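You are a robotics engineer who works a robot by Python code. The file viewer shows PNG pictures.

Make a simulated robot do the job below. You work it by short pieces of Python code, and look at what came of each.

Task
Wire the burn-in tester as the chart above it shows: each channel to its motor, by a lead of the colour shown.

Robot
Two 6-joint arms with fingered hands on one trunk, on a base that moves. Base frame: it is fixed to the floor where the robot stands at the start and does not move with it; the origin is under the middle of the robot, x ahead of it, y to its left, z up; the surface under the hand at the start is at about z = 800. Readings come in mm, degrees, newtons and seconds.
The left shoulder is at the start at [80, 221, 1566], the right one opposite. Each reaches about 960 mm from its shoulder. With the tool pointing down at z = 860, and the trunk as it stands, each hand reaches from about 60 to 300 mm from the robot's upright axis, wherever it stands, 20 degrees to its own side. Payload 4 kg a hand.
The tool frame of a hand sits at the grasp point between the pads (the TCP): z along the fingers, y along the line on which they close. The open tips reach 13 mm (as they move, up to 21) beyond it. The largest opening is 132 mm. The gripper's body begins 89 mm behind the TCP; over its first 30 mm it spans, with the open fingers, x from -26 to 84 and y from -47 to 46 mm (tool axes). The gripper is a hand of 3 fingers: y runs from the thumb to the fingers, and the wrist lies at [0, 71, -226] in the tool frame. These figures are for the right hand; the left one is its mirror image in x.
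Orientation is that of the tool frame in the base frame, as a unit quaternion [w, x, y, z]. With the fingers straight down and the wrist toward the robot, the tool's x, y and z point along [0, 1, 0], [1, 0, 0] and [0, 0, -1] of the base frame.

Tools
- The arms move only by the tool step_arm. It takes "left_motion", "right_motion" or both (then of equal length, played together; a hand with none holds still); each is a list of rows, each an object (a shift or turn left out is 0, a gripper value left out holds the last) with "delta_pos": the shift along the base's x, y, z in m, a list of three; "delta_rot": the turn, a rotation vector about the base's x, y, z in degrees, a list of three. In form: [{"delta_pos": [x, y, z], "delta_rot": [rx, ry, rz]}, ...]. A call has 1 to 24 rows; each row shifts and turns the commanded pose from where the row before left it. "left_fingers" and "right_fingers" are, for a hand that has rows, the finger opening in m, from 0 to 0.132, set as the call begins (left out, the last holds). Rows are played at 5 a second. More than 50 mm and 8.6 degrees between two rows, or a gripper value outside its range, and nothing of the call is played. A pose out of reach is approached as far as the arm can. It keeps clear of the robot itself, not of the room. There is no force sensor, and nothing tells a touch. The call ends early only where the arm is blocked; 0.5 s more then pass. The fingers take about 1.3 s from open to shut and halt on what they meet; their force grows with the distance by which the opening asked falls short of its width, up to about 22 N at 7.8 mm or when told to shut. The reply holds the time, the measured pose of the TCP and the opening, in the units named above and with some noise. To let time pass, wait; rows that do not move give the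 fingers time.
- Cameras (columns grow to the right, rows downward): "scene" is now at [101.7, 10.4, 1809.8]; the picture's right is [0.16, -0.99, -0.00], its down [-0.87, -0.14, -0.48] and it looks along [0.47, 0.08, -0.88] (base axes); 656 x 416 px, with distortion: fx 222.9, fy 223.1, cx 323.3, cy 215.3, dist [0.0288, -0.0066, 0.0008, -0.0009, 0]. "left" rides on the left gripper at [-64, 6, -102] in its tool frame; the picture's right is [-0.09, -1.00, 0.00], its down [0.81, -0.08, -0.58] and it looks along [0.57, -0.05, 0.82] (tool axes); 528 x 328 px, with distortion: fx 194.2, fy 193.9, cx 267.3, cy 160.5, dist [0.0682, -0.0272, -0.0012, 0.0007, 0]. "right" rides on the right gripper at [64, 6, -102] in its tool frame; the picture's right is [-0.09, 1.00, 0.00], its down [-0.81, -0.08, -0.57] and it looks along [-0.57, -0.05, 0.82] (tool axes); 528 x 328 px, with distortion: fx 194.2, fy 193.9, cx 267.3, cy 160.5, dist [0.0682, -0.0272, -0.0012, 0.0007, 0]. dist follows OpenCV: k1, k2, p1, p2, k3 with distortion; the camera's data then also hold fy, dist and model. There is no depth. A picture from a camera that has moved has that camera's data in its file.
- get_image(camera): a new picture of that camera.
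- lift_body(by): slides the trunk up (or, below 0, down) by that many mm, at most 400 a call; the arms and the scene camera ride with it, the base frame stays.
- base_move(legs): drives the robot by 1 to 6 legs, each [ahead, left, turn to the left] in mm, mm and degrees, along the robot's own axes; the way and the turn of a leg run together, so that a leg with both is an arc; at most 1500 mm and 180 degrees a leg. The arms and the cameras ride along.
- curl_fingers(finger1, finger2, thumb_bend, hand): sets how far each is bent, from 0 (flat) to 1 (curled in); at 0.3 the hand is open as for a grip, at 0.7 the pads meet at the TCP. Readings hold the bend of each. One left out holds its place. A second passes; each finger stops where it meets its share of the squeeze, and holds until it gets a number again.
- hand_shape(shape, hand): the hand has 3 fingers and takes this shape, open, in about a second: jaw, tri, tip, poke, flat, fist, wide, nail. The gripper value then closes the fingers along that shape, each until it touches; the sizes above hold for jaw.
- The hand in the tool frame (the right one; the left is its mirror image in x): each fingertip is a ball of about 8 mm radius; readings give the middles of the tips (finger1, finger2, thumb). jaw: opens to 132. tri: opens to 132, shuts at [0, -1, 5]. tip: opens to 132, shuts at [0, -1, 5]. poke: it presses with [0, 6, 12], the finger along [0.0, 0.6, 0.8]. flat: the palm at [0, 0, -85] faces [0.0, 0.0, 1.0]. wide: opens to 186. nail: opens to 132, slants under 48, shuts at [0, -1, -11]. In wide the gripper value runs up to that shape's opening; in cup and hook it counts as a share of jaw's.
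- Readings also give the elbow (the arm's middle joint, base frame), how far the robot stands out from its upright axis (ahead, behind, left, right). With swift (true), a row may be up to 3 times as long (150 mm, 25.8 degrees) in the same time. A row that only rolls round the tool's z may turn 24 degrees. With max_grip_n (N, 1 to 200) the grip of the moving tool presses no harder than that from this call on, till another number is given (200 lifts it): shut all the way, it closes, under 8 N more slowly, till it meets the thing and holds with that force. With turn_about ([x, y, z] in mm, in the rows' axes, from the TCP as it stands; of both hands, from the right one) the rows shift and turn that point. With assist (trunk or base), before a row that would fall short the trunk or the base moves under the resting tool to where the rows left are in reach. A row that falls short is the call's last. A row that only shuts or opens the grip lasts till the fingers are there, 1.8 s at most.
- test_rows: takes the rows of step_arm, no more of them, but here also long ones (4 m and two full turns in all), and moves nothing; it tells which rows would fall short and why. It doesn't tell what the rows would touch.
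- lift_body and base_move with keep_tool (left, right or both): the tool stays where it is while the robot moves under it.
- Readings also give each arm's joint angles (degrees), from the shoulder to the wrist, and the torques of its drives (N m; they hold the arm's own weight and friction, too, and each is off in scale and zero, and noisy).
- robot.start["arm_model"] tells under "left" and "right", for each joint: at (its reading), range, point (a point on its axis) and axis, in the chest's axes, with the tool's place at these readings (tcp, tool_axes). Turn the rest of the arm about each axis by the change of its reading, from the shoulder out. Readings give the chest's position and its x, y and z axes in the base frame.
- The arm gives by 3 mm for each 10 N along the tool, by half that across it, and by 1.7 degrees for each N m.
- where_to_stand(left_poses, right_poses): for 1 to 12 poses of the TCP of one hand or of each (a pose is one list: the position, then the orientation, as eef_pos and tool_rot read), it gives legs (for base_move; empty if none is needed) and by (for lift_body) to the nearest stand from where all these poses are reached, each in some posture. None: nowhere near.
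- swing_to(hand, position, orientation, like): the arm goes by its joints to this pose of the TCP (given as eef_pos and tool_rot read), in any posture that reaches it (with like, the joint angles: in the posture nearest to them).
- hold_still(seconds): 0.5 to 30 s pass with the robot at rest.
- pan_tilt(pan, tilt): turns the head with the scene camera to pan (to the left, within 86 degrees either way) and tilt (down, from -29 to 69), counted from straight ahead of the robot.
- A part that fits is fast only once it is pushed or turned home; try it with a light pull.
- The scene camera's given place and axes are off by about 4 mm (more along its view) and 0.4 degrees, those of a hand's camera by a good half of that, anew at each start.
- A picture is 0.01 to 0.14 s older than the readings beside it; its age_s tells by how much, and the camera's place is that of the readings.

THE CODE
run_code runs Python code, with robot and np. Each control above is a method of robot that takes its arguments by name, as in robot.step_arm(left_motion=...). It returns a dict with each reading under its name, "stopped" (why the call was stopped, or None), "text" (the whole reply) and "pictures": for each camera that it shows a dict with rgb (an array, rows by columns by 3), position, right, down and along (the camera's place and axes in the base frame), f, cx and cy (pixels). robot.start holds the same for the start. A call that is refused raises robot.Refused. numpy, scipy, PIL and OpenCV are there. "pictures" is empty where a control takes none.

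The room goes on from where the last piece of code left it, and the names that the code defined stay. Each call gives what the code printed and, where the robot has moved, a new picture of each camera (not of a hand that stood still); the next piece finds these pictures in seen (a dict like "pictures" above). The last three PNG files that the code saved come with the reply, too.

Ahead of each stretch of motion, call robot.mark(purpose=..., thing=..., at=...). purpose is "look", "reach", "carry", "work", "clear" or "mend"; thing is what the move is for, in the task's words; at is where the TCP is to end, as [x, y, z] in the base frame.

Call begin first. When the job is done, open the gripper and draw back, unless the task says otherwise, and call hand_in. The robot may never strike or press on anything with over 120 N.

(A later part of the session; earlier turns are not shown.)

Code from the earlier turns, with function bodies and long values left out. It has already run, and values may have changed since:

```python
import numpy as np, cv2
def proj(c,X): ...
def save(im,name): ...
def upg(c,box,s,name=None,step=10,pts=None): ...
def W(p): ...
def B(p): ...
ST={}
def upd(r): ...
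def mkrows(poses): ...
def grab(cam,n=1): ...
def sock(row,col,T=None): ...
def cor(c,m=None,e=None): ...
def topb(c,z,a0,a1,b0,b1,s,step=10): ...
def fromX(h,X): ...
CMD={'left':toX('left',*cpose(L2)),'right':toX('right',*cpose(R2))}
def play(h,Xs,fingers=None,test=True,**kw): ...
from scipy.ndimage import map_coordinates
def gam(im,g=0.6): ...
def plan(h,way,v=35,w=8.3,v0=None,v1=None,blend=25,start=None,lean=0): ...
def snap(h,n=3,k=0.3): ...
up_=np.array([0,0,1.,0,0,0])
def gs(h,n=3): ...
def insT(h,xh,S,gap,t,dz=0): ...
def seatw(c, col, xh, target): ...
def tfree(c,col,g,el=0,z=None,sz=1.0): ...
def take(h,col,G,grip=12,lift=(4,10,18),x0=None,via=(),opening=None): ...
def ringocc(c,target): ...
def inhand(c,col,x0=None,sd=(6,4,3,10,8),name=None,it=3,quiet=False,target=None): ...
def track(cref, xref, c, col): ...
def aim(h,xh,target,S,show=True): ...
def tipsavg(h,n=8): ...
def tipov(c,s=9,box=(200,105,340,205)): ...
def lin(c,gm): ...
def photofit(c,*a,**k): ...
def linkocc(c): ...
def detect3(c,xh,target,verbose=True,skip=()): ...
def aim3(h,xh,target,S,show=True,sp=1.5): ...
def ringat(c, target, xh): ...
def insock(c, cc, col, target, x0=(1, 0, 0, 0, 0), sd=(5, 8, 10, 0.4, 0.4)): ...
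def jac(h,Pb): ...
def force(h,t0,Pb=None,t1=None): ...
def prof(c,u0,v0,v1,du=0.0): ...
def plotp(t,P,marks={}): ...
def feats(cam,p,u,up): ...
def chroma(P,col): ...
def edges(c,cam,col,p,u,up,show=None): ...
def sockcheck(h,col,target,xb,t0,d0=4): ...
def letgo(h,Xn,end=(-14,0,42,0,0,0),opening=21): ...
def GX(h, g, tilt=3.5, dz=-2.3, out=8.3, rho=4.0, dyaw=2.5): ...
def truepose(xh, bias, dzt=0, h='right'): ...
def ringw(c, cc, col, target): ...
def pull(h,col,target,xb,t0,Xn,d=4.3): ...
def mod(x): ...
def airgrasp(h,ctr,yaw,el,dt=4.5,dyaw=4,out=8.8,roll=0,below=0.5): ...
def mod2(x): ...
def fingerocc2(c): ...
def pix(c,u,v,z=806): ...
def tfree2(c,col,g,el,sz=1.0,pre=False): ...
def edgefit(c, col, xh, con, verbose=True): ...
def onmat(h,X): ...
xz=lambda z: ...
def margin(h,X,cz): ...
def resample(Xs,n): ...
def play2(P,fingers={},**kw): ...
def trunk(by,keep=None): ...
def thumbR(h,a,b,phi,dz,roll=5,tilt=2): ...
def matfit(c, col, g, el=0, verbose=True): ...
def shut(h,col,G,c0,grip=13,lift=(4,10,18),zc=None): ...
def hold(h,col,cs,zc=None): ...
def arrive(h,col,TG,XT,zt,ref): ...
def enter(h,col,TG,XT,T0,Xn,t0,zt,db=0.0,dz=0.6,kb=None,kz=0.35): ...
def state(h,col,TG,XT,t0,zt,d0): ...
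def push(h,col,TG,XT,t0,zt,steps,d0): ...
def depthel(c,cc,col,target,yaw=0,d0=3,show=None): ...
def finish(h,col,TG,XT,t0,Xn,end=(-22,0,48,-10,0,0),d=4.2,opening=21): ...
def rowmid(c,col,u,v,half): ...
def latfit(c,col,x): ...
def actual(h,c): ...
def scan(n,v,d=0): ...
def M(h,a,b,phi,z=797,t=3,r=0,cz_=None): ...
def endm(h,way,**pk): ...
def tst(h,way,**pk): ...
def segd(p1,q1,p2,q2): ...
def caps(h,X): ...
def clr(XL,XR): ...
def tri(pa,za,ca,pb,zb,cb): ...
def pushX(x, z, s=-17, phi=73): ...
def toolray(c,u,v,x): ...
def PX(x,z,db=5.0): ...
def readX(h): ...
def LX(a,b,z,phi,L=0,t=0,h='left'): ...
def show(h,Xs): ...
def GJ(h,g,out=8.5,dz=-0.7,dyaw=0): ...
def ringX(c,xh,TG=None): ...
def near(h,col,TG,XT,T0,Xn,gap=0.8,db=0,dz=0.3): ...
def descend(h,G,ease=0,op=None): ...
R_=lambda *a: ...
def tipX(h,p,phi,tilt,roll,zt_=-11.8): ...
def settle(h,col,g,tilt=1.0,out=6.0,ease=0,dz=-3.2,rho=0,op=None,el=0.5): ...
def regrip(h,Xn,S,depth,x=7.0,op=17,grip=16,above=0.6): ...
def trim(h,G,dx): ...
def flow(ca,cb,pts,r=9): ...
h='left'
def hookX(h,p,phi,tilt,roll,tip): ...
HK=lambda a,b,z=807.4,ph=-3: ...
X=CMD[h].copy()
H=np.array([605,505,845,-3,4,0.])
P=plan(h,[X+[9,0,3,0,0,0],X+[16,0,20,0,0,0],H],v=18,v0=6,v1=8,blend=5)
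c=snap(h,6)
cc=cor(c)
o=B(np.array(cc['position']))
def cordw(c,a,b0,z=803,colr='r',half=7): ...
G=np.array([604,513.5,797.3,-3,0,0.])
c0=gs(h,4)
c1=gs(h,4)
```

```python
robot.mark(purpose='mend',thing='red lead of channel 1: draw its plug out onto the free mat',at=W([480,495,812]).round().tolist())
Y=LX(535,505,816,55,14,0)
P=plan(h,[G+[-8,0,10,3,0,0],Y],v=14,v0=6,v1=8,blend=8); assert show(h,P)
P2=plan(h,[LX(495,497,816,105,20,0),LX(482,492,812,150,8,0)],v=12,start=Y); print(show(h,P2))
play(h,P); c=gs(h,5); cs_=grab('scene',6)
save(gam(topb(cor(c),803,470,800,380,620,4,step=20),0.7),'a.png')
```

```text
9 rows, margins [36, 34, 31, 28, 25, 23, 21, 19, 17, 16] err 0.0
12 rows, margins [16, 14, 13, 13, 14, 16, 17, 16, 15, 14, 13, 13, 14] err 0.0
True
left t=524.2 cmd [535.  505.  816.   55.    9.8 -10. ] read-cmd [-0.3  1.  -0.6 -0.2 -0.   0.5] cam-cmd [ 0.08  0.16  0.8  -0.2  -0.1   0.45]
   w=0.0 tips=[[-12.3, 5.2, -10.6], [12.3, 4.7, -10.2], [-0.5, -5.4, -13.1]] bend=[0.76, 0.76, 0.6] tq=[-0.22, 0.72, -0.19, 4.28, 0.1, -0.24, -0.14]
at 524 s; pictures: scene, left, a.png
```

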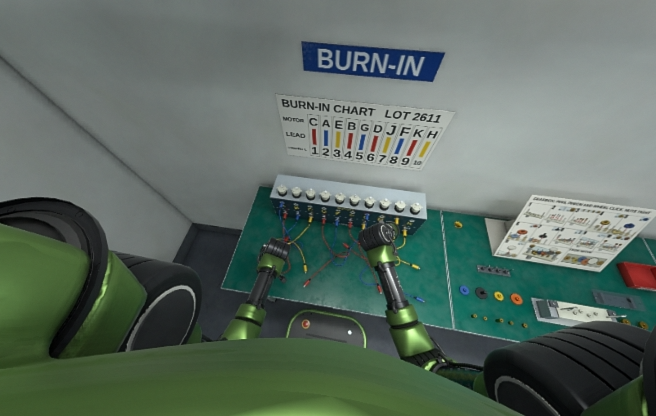

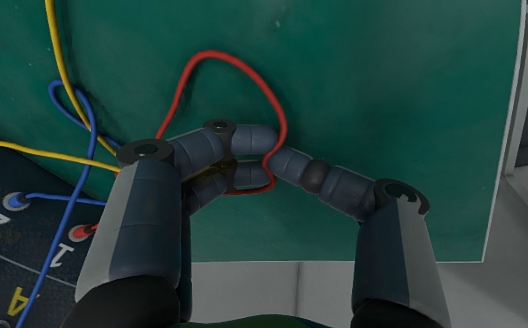

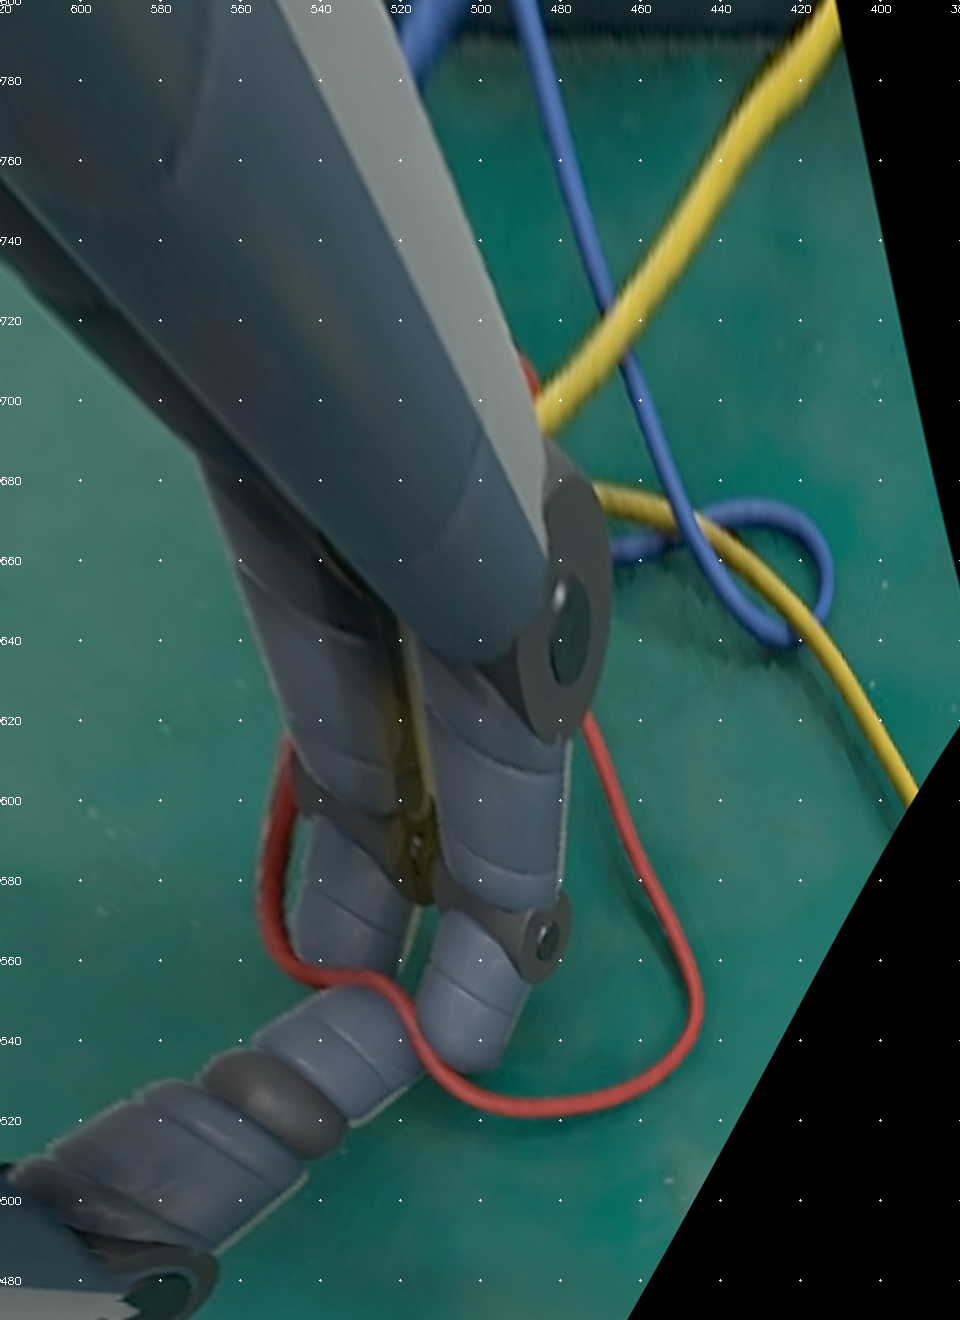

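```python
tq1=list(ST['left_joint torques'])
P=plan(h,[LX(497,498,820,105,20,0)],v=12); assert show(h,P)
play(h,P); c=gs(h,5); cs_=grab('scene',8); force(h,tq1)
save(gam(topb(cor(cs_),803,430,830,330,680,3,step=20),0.7),'a.png')
```

```text
7 rows, margins [16, 14, 13, 13, 13, 15, 16, 18] err 0.0
left t=526.1 cmd [497.  498.  820.  105.   -2.  -19.9] read-cmd [-0.4  0.2 -0.2 -0.5  0.   0.1] cam-cmd [-0.27  0.24 -1.12 -0.41 -0.01  0.08]
   w=0.0 tips=[[-12.3, 5.2, -10.6], [12.1, 4.3, -10.2], [-0.5, -5.4, -13.1]] bend=[0.76, 0.76, 0.6] tq=[-0.26, -2.61, -0.87, 4.56, 0.47, -0.09, -0.27]
force by hand [ 0.5 -1.4 -0.3] resid [-0.29  3.4  -0.33 -0.06 -0.12 -0.03]
at 526 s; pictures: scene, left, a.png
```

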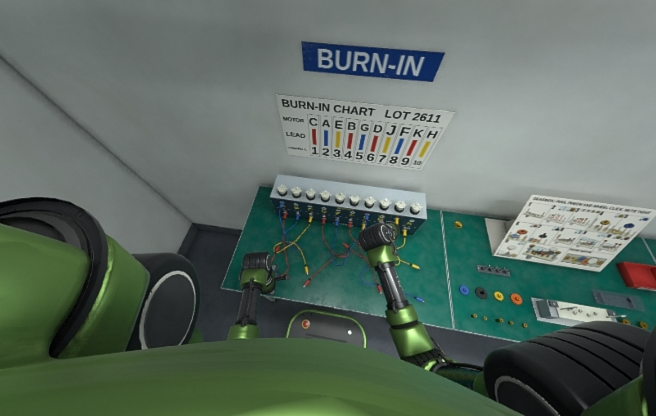

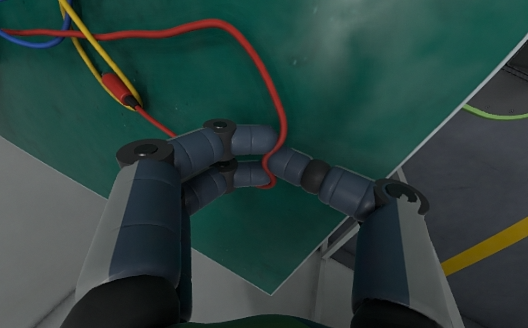

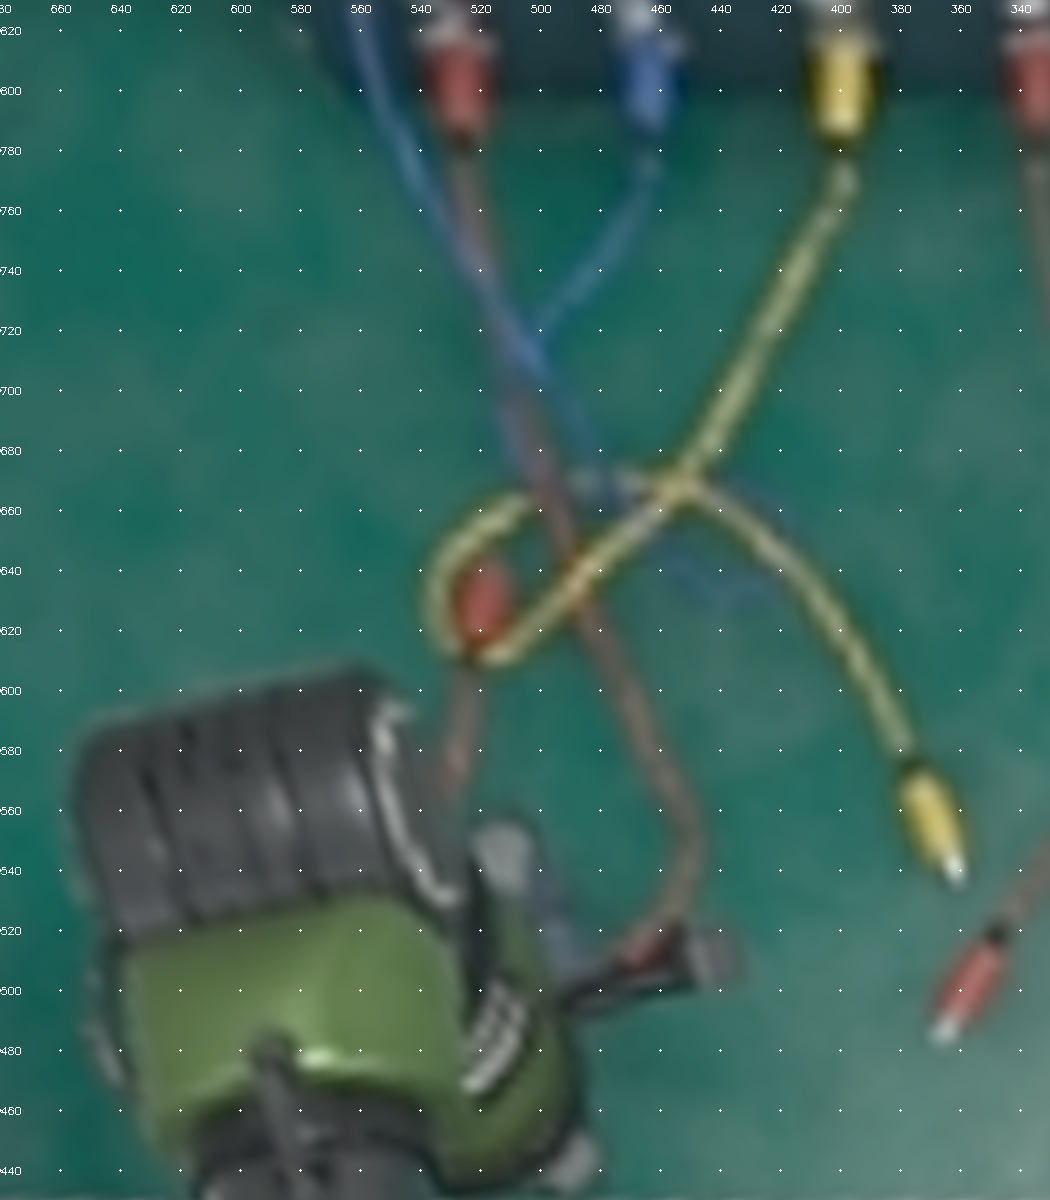

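```python
c=gs(h,8); save(gam(upg(c,(20,0,200,160),7,step=0),0.65),'a.png')
```

```text
left t=526.1 cmd [497.  498.  820.  105.   -2.  -19.9] read-cmd [-0.4  0.2 -0.2 -0.5  0.   0.1] cam-cmd [-0.27  0.24 -1.12 -0.41 -0.01  0.08]
   w=0.0 tips=[[-12.3, 5.2, -10.6], [12.1, 4.3, -10.2], [-0.5, -5.4, -13.1]] bend=[0.76, 0.76, 0.6] tq=[-0.26, -2.61, -0.87, 4.56, 0.47, -0.09, -0.27]
at 526 s; pictures: a.png
```

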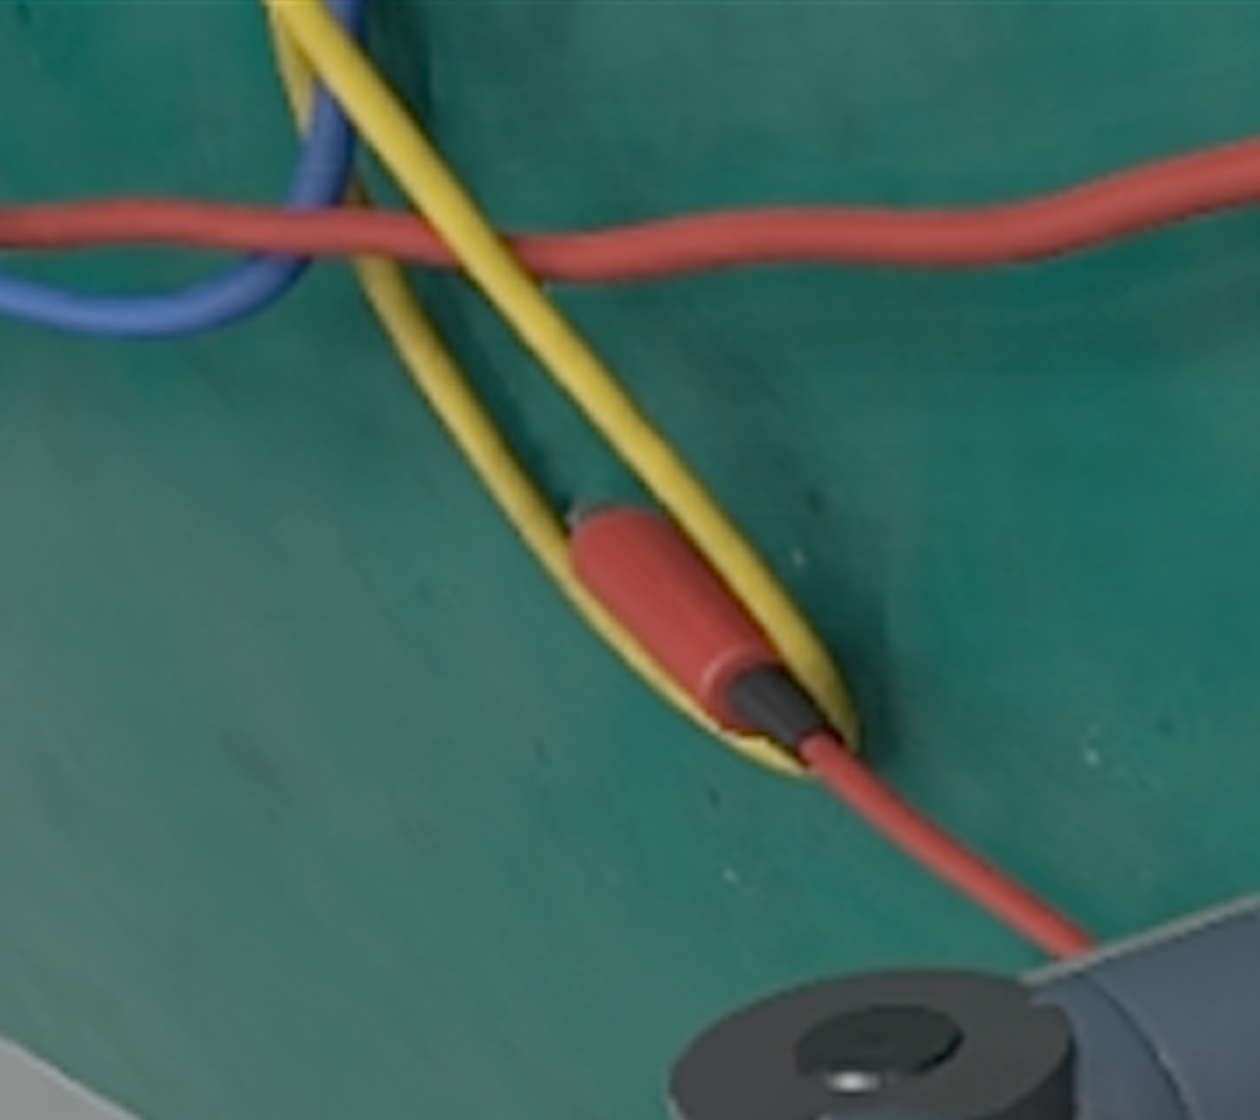

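```python
way=[LX(488,498,852,125,22,0),LX(470,499,856,160,14,0),LX(464,502,830,185,4,0)]
P=plan(h,way,v=12,v1=8,blend=12); assert show(h,P)
play(h,P); c=gs(h,5); cs_=grab('scene',8)
save(gam(topb(cor(cs_),803,430,830,330,680,3,step=20),0.7),'a.png')
```

```text
11 rows, margins [18, 17, 17, 17, 16, 15, 14, 14, 15, 17, 19, 20] err 0.0
Traceback (most recent call last):
  File "code337", line 3, in <module>
    play(h,P); c=gs(h,5); cs_=grab('scene',8)
    ~~~~^^^^^
  File "code24", line 43, in play
    if 'every row is in reach' not in t: raise RuntimeError('not moved: '+t)
                                         ^^^^^^^^^^^^^^^^^^^^^^^^^^^^^^^^^^^
RuntimeError: not moved: left hand would fall short: row 2, 3, 4, 5, 6, 7, 8, 9, 10, 11 (row 2: the arm would meet the robot's body; short by 8.0 mm and 4.0 degrees; the last pose is in reach with the trunk moved by 50.0 mm; with assist the robot looks for a place from which the rows are in reach)
left fingertips at the last pose, as now bent (base frame): [[616.0, 320.0, 841.0], [593.0, 325.0, 839.0], [601.0, 313.0, 842.0]]
at 526 s; pictures: scene
```

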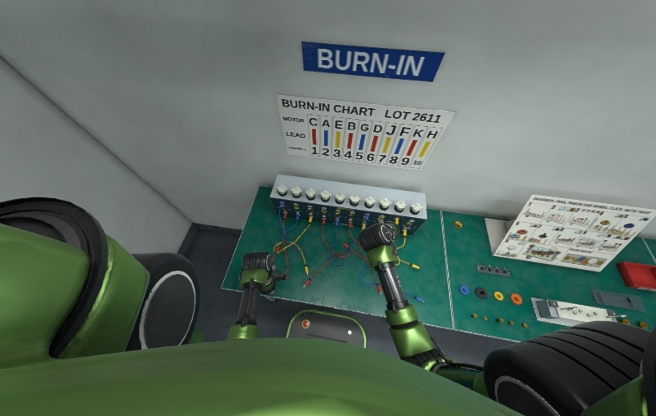

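```python
def tst(h,P):
    t=robot.test_rows(**{h+'_motion':mkrows([fromX(h,x) for x in P])})['text']; return t.split('\n')[0][:150]
for way in ([LX(492,515,846,128,16,0),LX(476,528,850,160,8,0),LX(468,535,826,188,0,0)],
            [LX(495,505,842,130,14,0),LX(480,512,846,162,5,0),LX(468,520,824,188,0,0)],
            [LX(495,525,846,128,16,0),LX(480,545,850,160,8,0),LX(470,555,826,188,0,0)]):
    P=plan(h,way,v=12,v1=8,blend=12); show(h,P); print(tst(h,P))
```

```text
11 rows, margins [18, 16, 13, 11, 9, 9, 8, 8, 9, 11, 13, 15] err 0.0
left hand would fall short: row 2, 3, 4, 5, 6, 7, 8, 9, 10, 11 (row 2: the arm would meet the robot's body; short by 7.0 mm and 5.0 degrees; another p
11 rows, margins [18, 15, 12, 10, 9, 8, 8, 8, 9, 12, 15, 18] err 0.0
left hand would fall short: row 2, 3, 4, 5, 6, 7, 8, 9, 10, 11 (row 2: the arm would meet the robot's body; short by 3.0 mm and 3.0 degrees; the last 
12 rows, margins [18, 16, 14, 12, 10, 8, 7, 7, 7, 8, 9, 11, 13] err 0.0
left hand would fall short: row 2, 3, 4, 5, 6, 7, 8, 9, 10, 11, 12 (row 2: the arm would meet the robot's body; short by 6.0 mm and 4.0 degrees; anoth
at 526 s; pictures: scene
```

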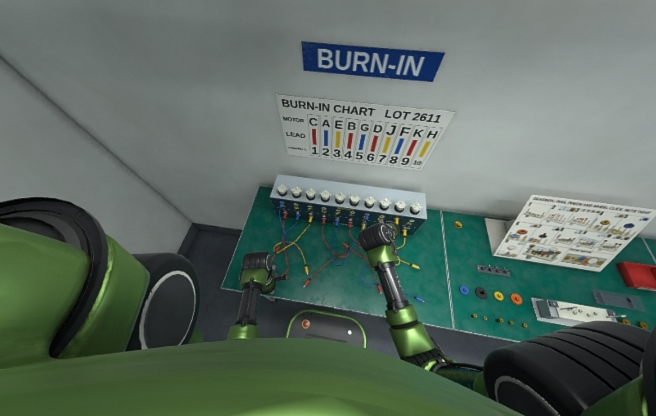

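```python
trunk(50,keep='left')
c=snap(h,3,k=0.2)
way=[LX(488,498,852,125,17,0),LX(470,499,856,160,9,0),LX(464,502,830,185,0,0)]
P=plan(h,way,v=12,v1=8,blend=12); show(h,P); print(tst(h,P))
```

```text
trunk 1524.1 -> 1571.1 None
left t=527.5 cmd [497.  498.  820.  105.   -2.  -19.9] read-cmd [-0.5  0.3 -0.2 -0.5 -0.   0. ] cam-cmd [-0.34  0.38 -1.11 -0.45 -0.01  0.06]
   w=0.0 tips=[[-12.3, 5.2, -10.6], [12.1, 4.3, -10.2], [-0.5, -5.4, -13.1]] bend=[0.76, 0.76, 0.6] tq=[-0.99, -1.67, -0.32, 4.39, 0.37, -0.1, -0.12]
11 rows, margins [25, 23, 21, 19, 17, 17, 17, 17, 18, 20, 22, 24] err 0.0
left hand would fall short: row 6, 7 (row 6: the arm would meet the robot's body; short by 4.0 mm and 8.0 degrees; another posture of the arm reaches
at 528 s; pictures: scene, right
```

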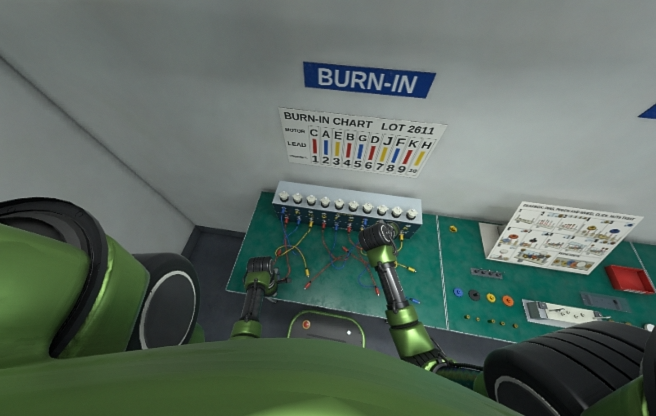

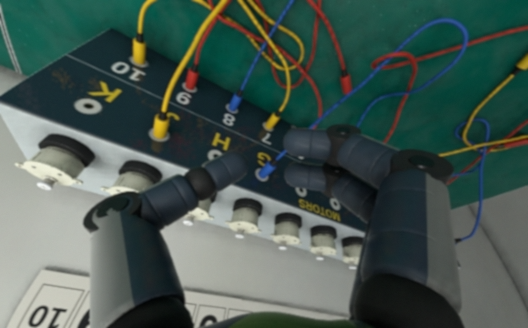

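```python
for way in ([LX(490,498,848,125,12,0),LX(474,499,850,160,2,0),LX(464,502,828,186,-2,0)],
            [LX(492,498,844,125,10,0),LX(478,499,844,160,0,0),LX(466,502,824,188,-3,0)]):
    P=plan(h,way,v=12,v1=8,blend=12); ok=show(h,P); t=tst(h,P); print(t)
    if ok and 'every row' in t: break
else: raise RuntimeError('none')
play(h,P); c=gs(h,5); cs_=grab('scene',8)
save(gam(topb(cor(cs_),803,430,830,330,680,3,step=20),0.7),'a.png')
```

```text
11 rows, margins [25, 22, 18, 14, 13, 12, 12, 12, 14, 17, 20, 23] err 0.0
every row is in reach
left t=530.3 cmd [464.  502.  828.  186.    2.    0.2] read-cmd [-0.4 -0.3 -0.5  0.   0.1 -0.1] cam-cmd [-1.54 -1.22 -0.26 -0.05  0.13 -0.18]
   w=0.0 tips=[[-12.3, 5.2, -10.6], [12.4, 4.0, -10.7], [-0.5, -5.4, -13.1]] bend=[0.76, 0.76, 0.61] tq=[-0.5, -0.97, 0.01, 3.52, 0.87, -0.09, -0.18]
at 530 s; pictures: scene, left, a.png
```

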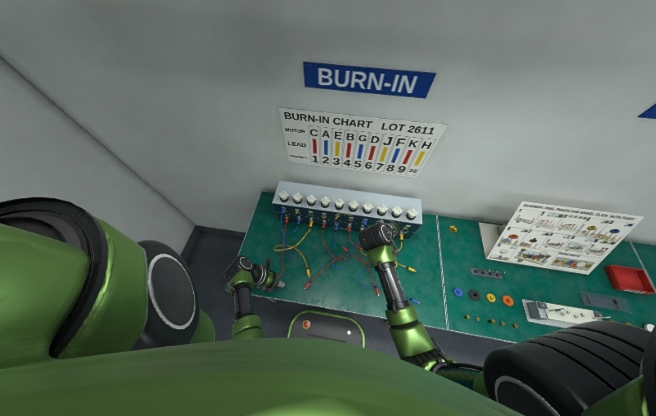

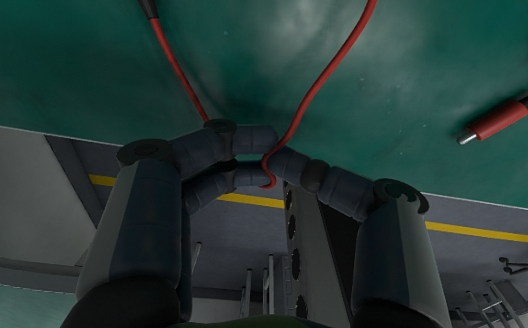

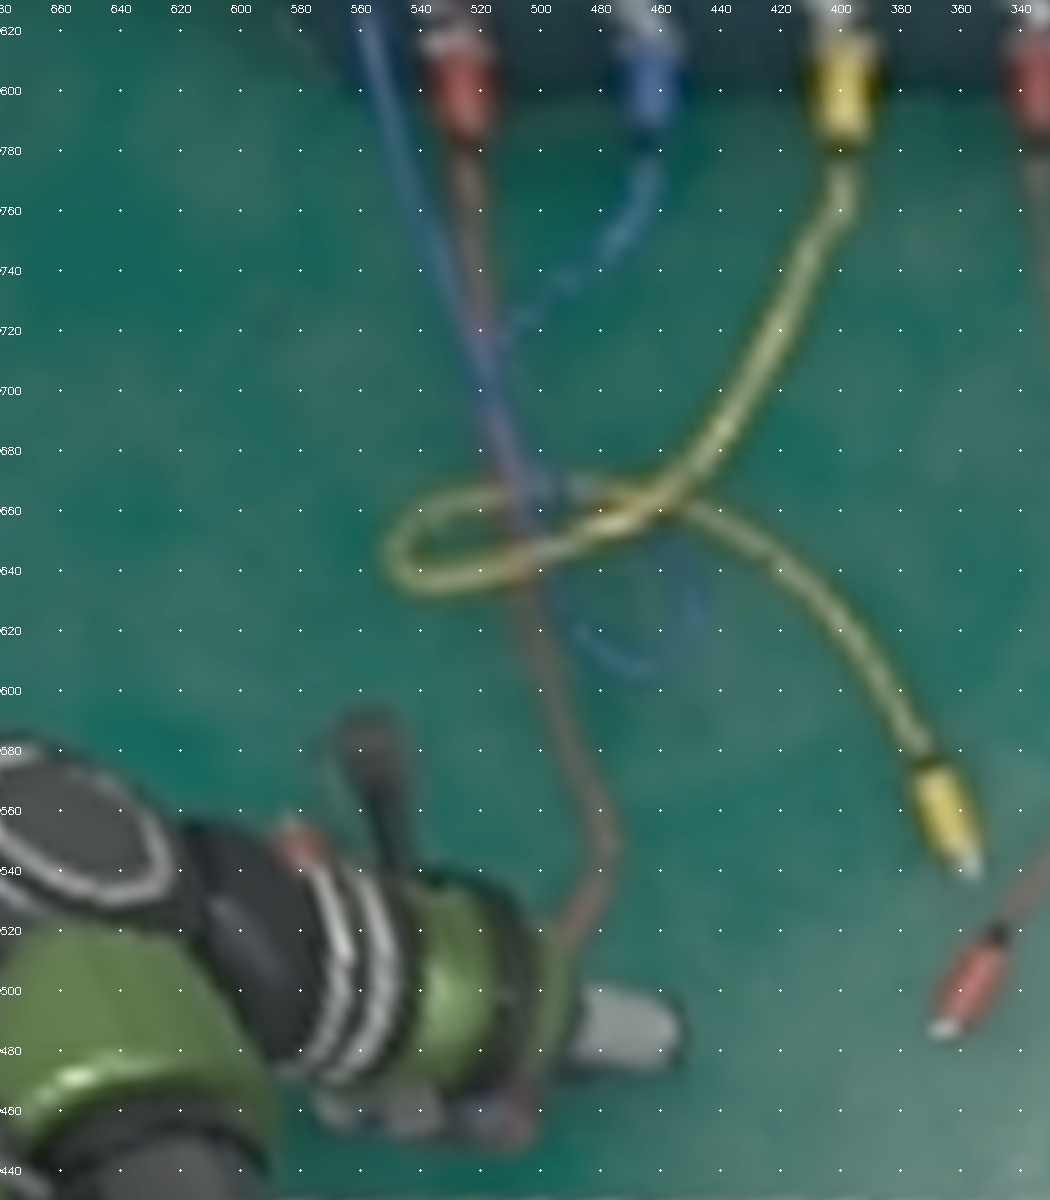

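```python
Y=LX(484,502,806,140,5,0)
P=plan(h,[Y],v=12,v1=6); ok=show(h,P); t=tst(h,P); print(t); assert ok and 'every row' in t
P2=plan(h,[Y+up_*3,LX(492,510,835,125,10,0),LX(520,555,850,70,14,0)],v=20,v0=4,start=Y,blend=8); print(show(h,P2))
play(h,P)
robot.mark(purpose='reach',thing='free plug of the red lead in channel 1',at=W([535,574,797]).round().tolist())
play(h,np.vstack([P2[:1],P2[:1],P2]),fingers=26,max_grip_n=200)
c=snap(h,5); cs_=grab('scene',8)
save(gam(topb(cor(c),803,430,700,440,700,4,step=20),0.7),'a.png')
```

```text
6 rows, margins [23, 22, 20, 19, 17, 17, 16] err 0.0
every row is in reach
10 rows, margins [16, 15, 14, 13, 12, 10, 10, 10, 12, 14, 17] err 0.0
True
left t=535.6 cmd [520.  555.  850.   70.    9.3 -10.5] read-cmd [-1.5 -0.7 -0.9  0.1  0.1  0.1] cam-cmd [-1.46  0.55  0.07  0.02  0.01  0.13]
   w=25.9 tips=[[-12.3, 21.0, -11.3], [11.4, 20.7, -10.7], [-0.3, -21.4, -11.7]] bend=[0.67, 0.67, 0.48] tq=[-0.92, 0.59, 0.12, 4.91, 0.1, -0.03, -0.16]
at 536 s; pictures: scene, left, a.png
```

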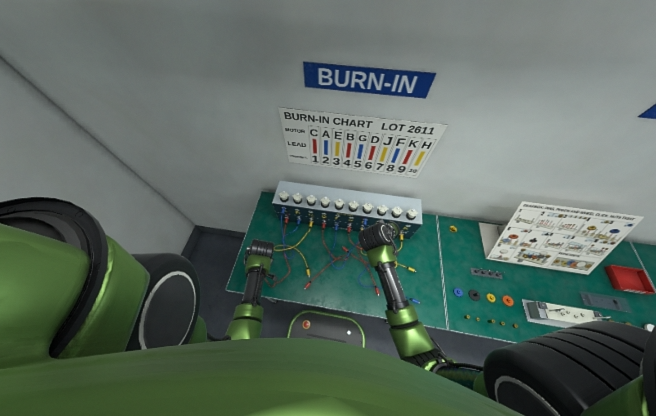

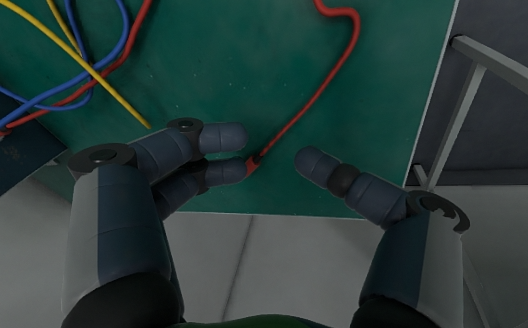

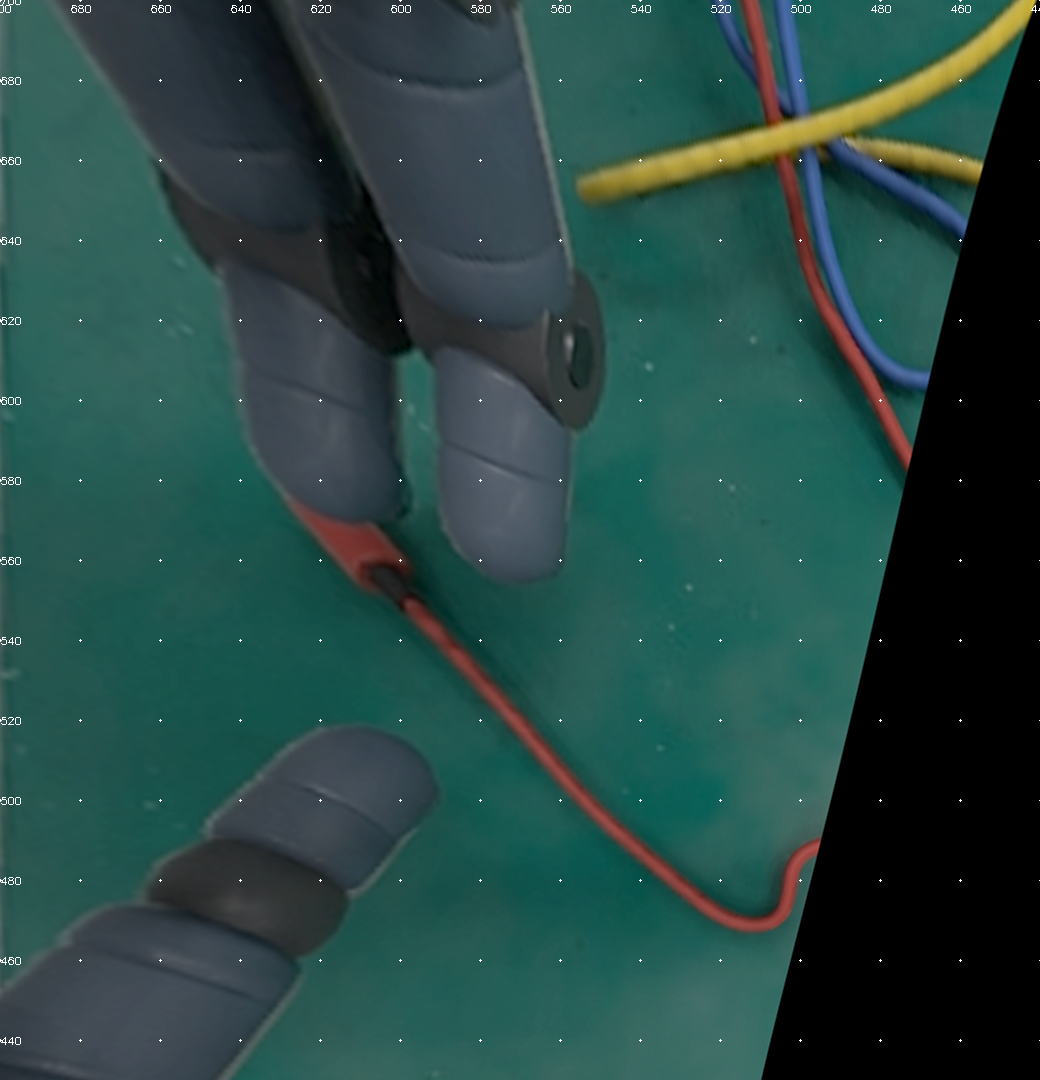

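```python
col='r'; TG=(1,2); S=B(sock(*TG))
G=GX(h,[564,611,45],tilt=1,rho=0,dyaw=3,out=5.7,dz=-3.2); H=G+up_*22
P=plan(h,[H+[-8,-10,14,6,3,-3],H],v=22,v1=8); assert show(h,P); play(h,P,fingers=21)
c=snap(h,5); g,im=matfit(c,col,[564,611,45],0.5); save(im,'b.png')
```

```text
5 rows, margins [17, 18, 20, 22, 24, 26] err 0.0
left t=537.2 cmd [560.3 606.9 815.8  42.    1.    0. ] read-cmd [-0.5 -0.8 -0.4  0.2  0.  -0.1] cam-cmd [ 0.81  0.26  0.46  0.27 -0.05 -0.04]
   w=21.2 tips=[[-12.2, 18.2, -10.9], [12.0, 17.5, -11.0], [0.0, -19.6, -12.2]] bend=[0.7, 0.7, 0.48] tq=[-0.52, 6.1, -0.73, 3.96, -0.06, -0.23, 0.01]
on mat [562.73 609.77  41.05   5.29  -0.03] z 806.5 rms 6.0
matfit [563.6  610.52  41.05 805.58   0.34] [ 0.03 -0.1   0.01]
at 537 s; pictures: scene, left, b.png
```

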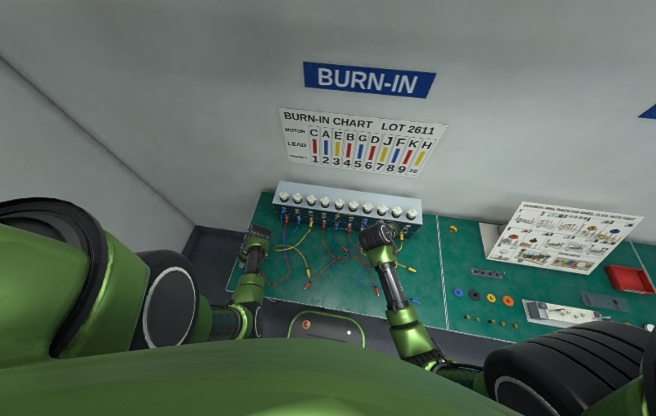

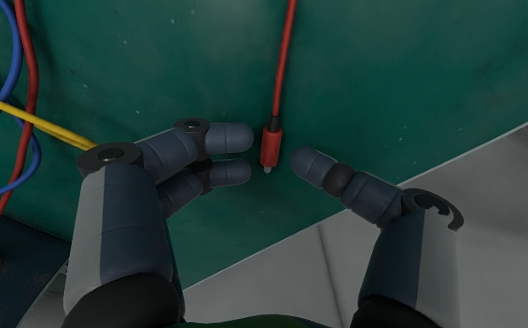

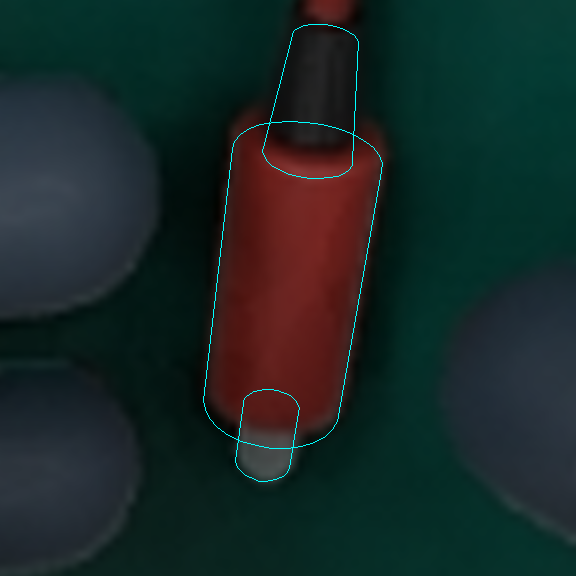

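```python
G,c0=settle(h,col,g,tilt=1,out=5.9,el=0.5)
```

```text
left t=538.2 cmd [559.5 606.5 801.8  38.    1.    0. ] read-cmd [ 0.4  0.2 -1.3  0.2 -0.2 -0.2] cam-cmd [-1.66  0.09  0.61  0.21 -0.18 -0.07]
   w=21.2 tips=[[-12.2, 18.2, -10.9], [12.0, 17.5, -11.0], [0.0, -19.6, -12.2]] bend=[0.7, 0.7, 0.48] tq=[-1.19, 6.51, -1.23, 3.88, -0.21, -0.08, -0.15]
on mat [562.72 609.62  41.7    4.9   -0.08] z 806.3 rms 5.9
matfit [563.54 610.34  41.7  805.74   1.07] [ 0.06 -0.19  0.02]
left t=539.3 cmd [559.4 606.3 793.8  38.7   1.    0. ] read-cmd [-1.2  0.4  3.5 -0.2  0.2  0.4] cam-cmd [-0.34  1.02  3.81 -0.26  0.13  0.39]
   w=21.9 tips=[[-12.2, 18.2, -10.9], [12.0, 17.5, -11.0], [-0.1, -18.5, -12.9]] bend=[0.7, 0.7, 0.48] tq=[-2.35, 3.7, -0.82, 2.4, 0.99, 0.92, 0.02]
inhand [ 5.24 -0.44 -7.91 -3.23 -2.47] rms 5.9
edgefit [ 5.81 -0.44 -7.67 -3.23  0.73] tip z -7.4 [ 0.15 -0.51  0.04  0.01]
at [559.11 607.32 798.32  38.44   1.13   0.39]
at 539 s; pictures: scene, left, b.png
```

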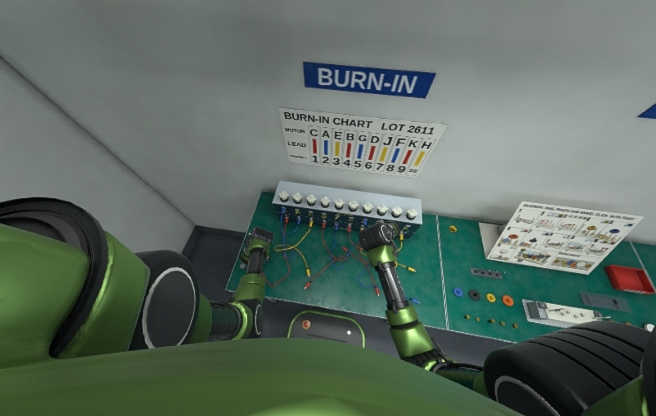

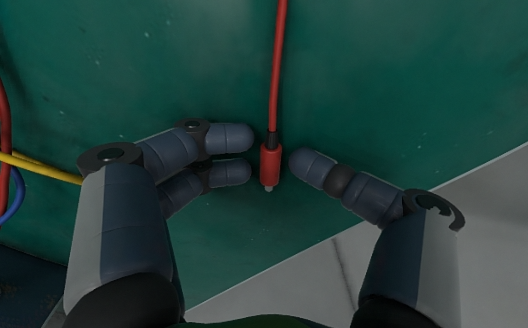

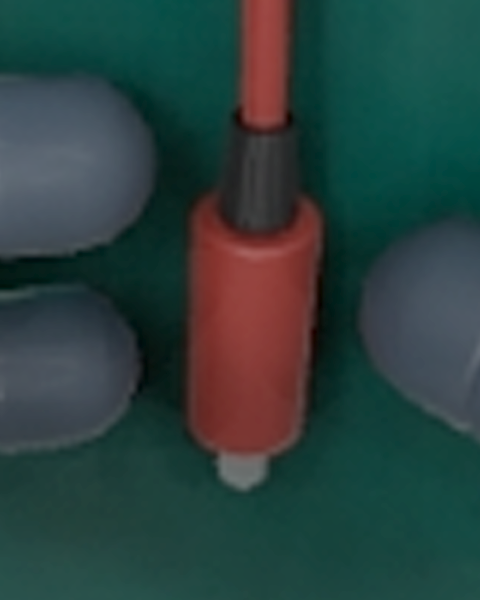

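```python
XT,zt,cs=shut(h,col,G,c0); XT=latfit(cs[2],col,XT); print(XT,zt)
```

```text
left t=540.2 cmd [559.4 606.3 793.8  38.7   1.    0. ] read-cmd [ 0.2 -0.6  4.1 -0.2  0.3  0.1] cam-cmd [ 2.28  1.6   3.98 -0.4   0.38  0.25]
   w=9.2 tips=[[-12.1, 11.6, -10.7], [12.0, 10.8, -11.2], [0.3, -13.6, -12.7]] bend=[0.73, 0.73, 0.53] tq=[-0.65, 4.23, 0.28, 1.68, 0.61, 0.66, -0.07]
left t=541.4 cmd [559.4 606.3 811.8  38.7   1.    0. ] read-cmd [-0.4 -0.9 -1.5 -0.4  0.3  0. ] cam-cmd [ 0.11  0.84  0.12 -0.36  0.26  0.03]
   w=9.6 tips=[[-12.6, 10.1, -12.3], [12.0, 9.4, -11.6], [0.1, -13.2, -14.5]] bend=[0.74, 0.74, 0.53] tq=[-1.45, 4.84, -0.57, 4.91, -0.14, -0.33, -0.18]
height read 798.5
inhand [ 5.44 -1.6  -7.42 -6.65 -3.54] rms 7.1
inhand [ 6.59 -1.73 -6.67 -6.05 -4.2 ] rms 6.6
edgefit [ 5.69 -1.6  -7.55 -6.65  0.07] tip z -7.5 [ 0.15 -0.51  0.04  0.01]
edgefit [ 5.99 -1.73 -7.92 -6.05 -0.55] tip z -8.1 [ 0.18 -0.6   0.05 -0.01]
latfit [ 5.99 -1.6  -7.92 -5.88 -0.55] widths 7.4 15.0
[ 5.99 -1.6  -7.92 -5.88 -0.55] -7.858067243720095
at 541 s; pictures: scene, left, b.png
```

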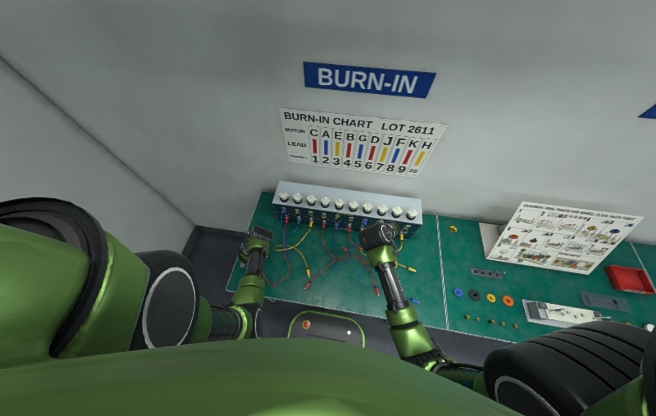

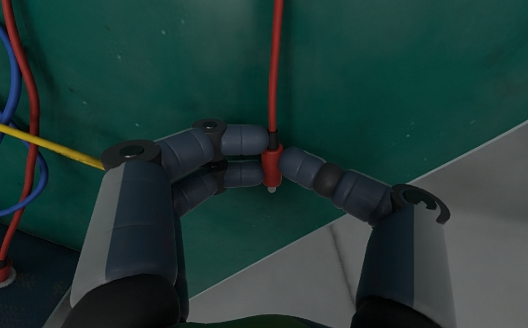

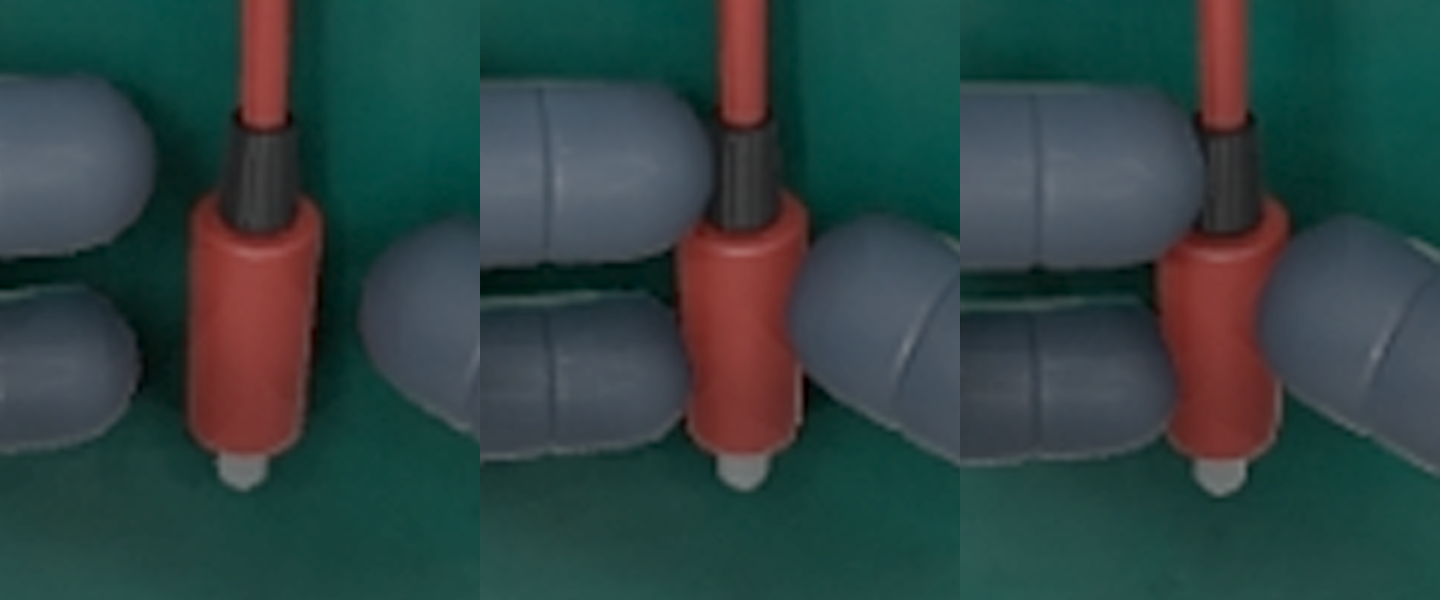

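```python
zt=-8.5; XT=edgefit(cs[2],col,XT,xz(zt)); XT=latfit(cs[2],col,XT)
T0=2.0; F=insT(h,XT,S,5,T0,0.6); print(F)
way=[LX(585,580,875,22,8,0),LX(630,455,920,-8,8,0),F+[-45,4,0,-3,4,0],F]
P=plan(h,way,v=28,v0=10,v1=5,blend=40); assert show(h,P); m_=min(clr(x,CMD['right']) for x in P); print(m_); assert m_>30
robot.mark(purpose='carry',thing='red lead from channel 1 to motor C',at=W(F[:3]).round().tolist())
play(h,P)
c,Xn,xe,t0=arrive(h,col,TG,XT,zt,cs[2])
```

```text
edgefit [ 5.53 -1.6  -8.47 -5.88  0.3 ] tip z -8.4 [ 0.18 -0.59  0.04 -0.01]
latfit [ 5.53 -1.56 -8.47 -5.95  0.3 ] widths 7.5 15.1
[762.43 396.72 925.88  -5.84   2.     0.  ]
16 rows, margins [28, 27, 28, 28, 29, 29, 28, 28, 28, 27, 26, 26, 25, 24, 24, 24, 24] err 0.0
116
left t=545.1 cmd [762.4 396.7 925.9  -5.8   2.    0. ] read-cmd [-1.2  0.4 -1.2 -0.5  0.1 -0.2] cam-cmd [ 0.52 -0.62 -0.58 -0.57  0.09 -0.02]
   w=9.6 tips=[[-12.6, 10.1, -12.3], [12.0, 9.4, -11.6], [0.1, -13.2, -14.5]] bend=[0.74, 0.74, 0.53] tq=[-0.77, 13.11, -0.69, 4.69, -0.2, 0.12, -0.08]
rings [(1, 3), (1, 5)] actual-cmd [ 0.69 -0.34 -0.02 -0.52  0.1  -0.08] tip [-4.32 -0.57  0.62] [-0.4   1.79]
edgefit [ 5.5  -1.56 -8.47 -5.95  0.36] tip z -8.3 [ 0.07 -0.23  0.02 -0.  ]
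at 545 s; pictures: scene, left, b.png, a.png
```

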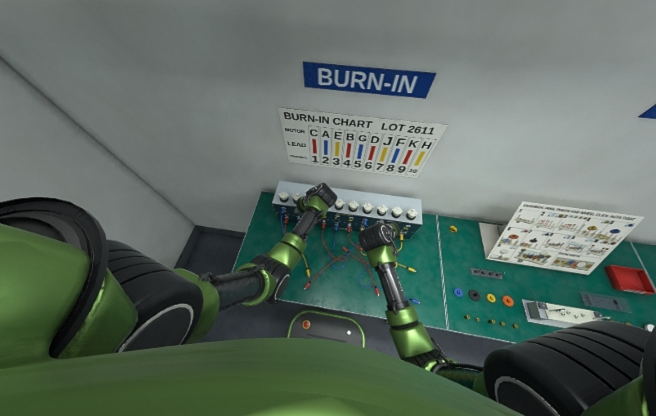

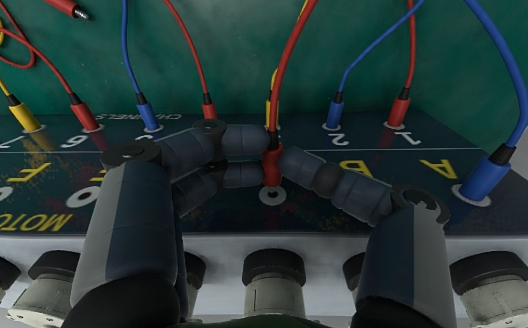

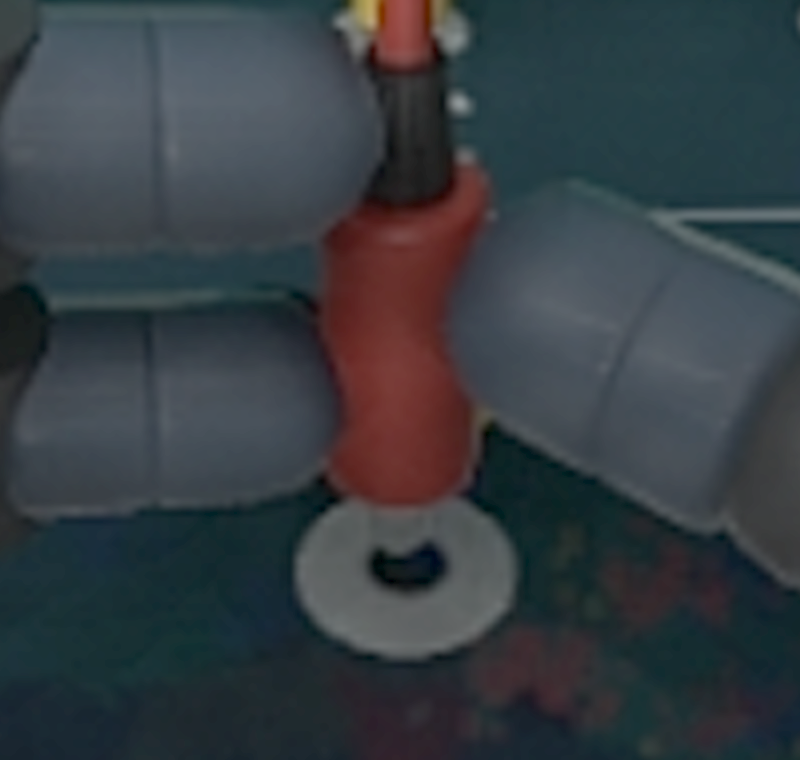

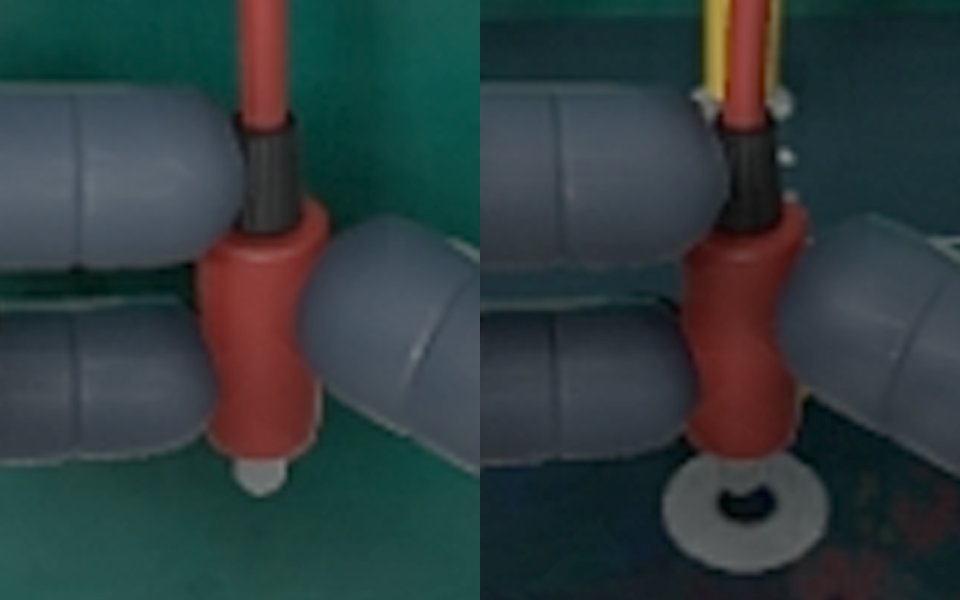

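```python
c,Xn=near(h,col,TG,XT,T0,Xn,gap=1,db=0,dz=0.7)
```

```text
left t=545.8 cmd [766.4 396.7 926.   -5.8   2.    0. ] read-cmd [-1.6  1.  -0.3 -0.   0.1 -0.2] cam-cmd [ 0.05 -0.34  0.01 -0.07  0.01 -0.1 ]
   w=9.5 tips=[[-12.6, 10.1, -12.3], [12.0, 9.4, -11.6], [0.1, -13.2, -14.5]] bend=[0.74, 0.74, 0.53] tq=[-0.59, 14.0, -0.8, 4.93, -0.06, 0.27, -0.11]
rings [(1, 3), (1, 5)] actual-cmd [-0.52 -0.08 -0.12 -0.    0.01 -0.17] tip [-1.52 -0.05  0.57] [0.11 1.69]
at 546 s; pictures: scene, b.png
```

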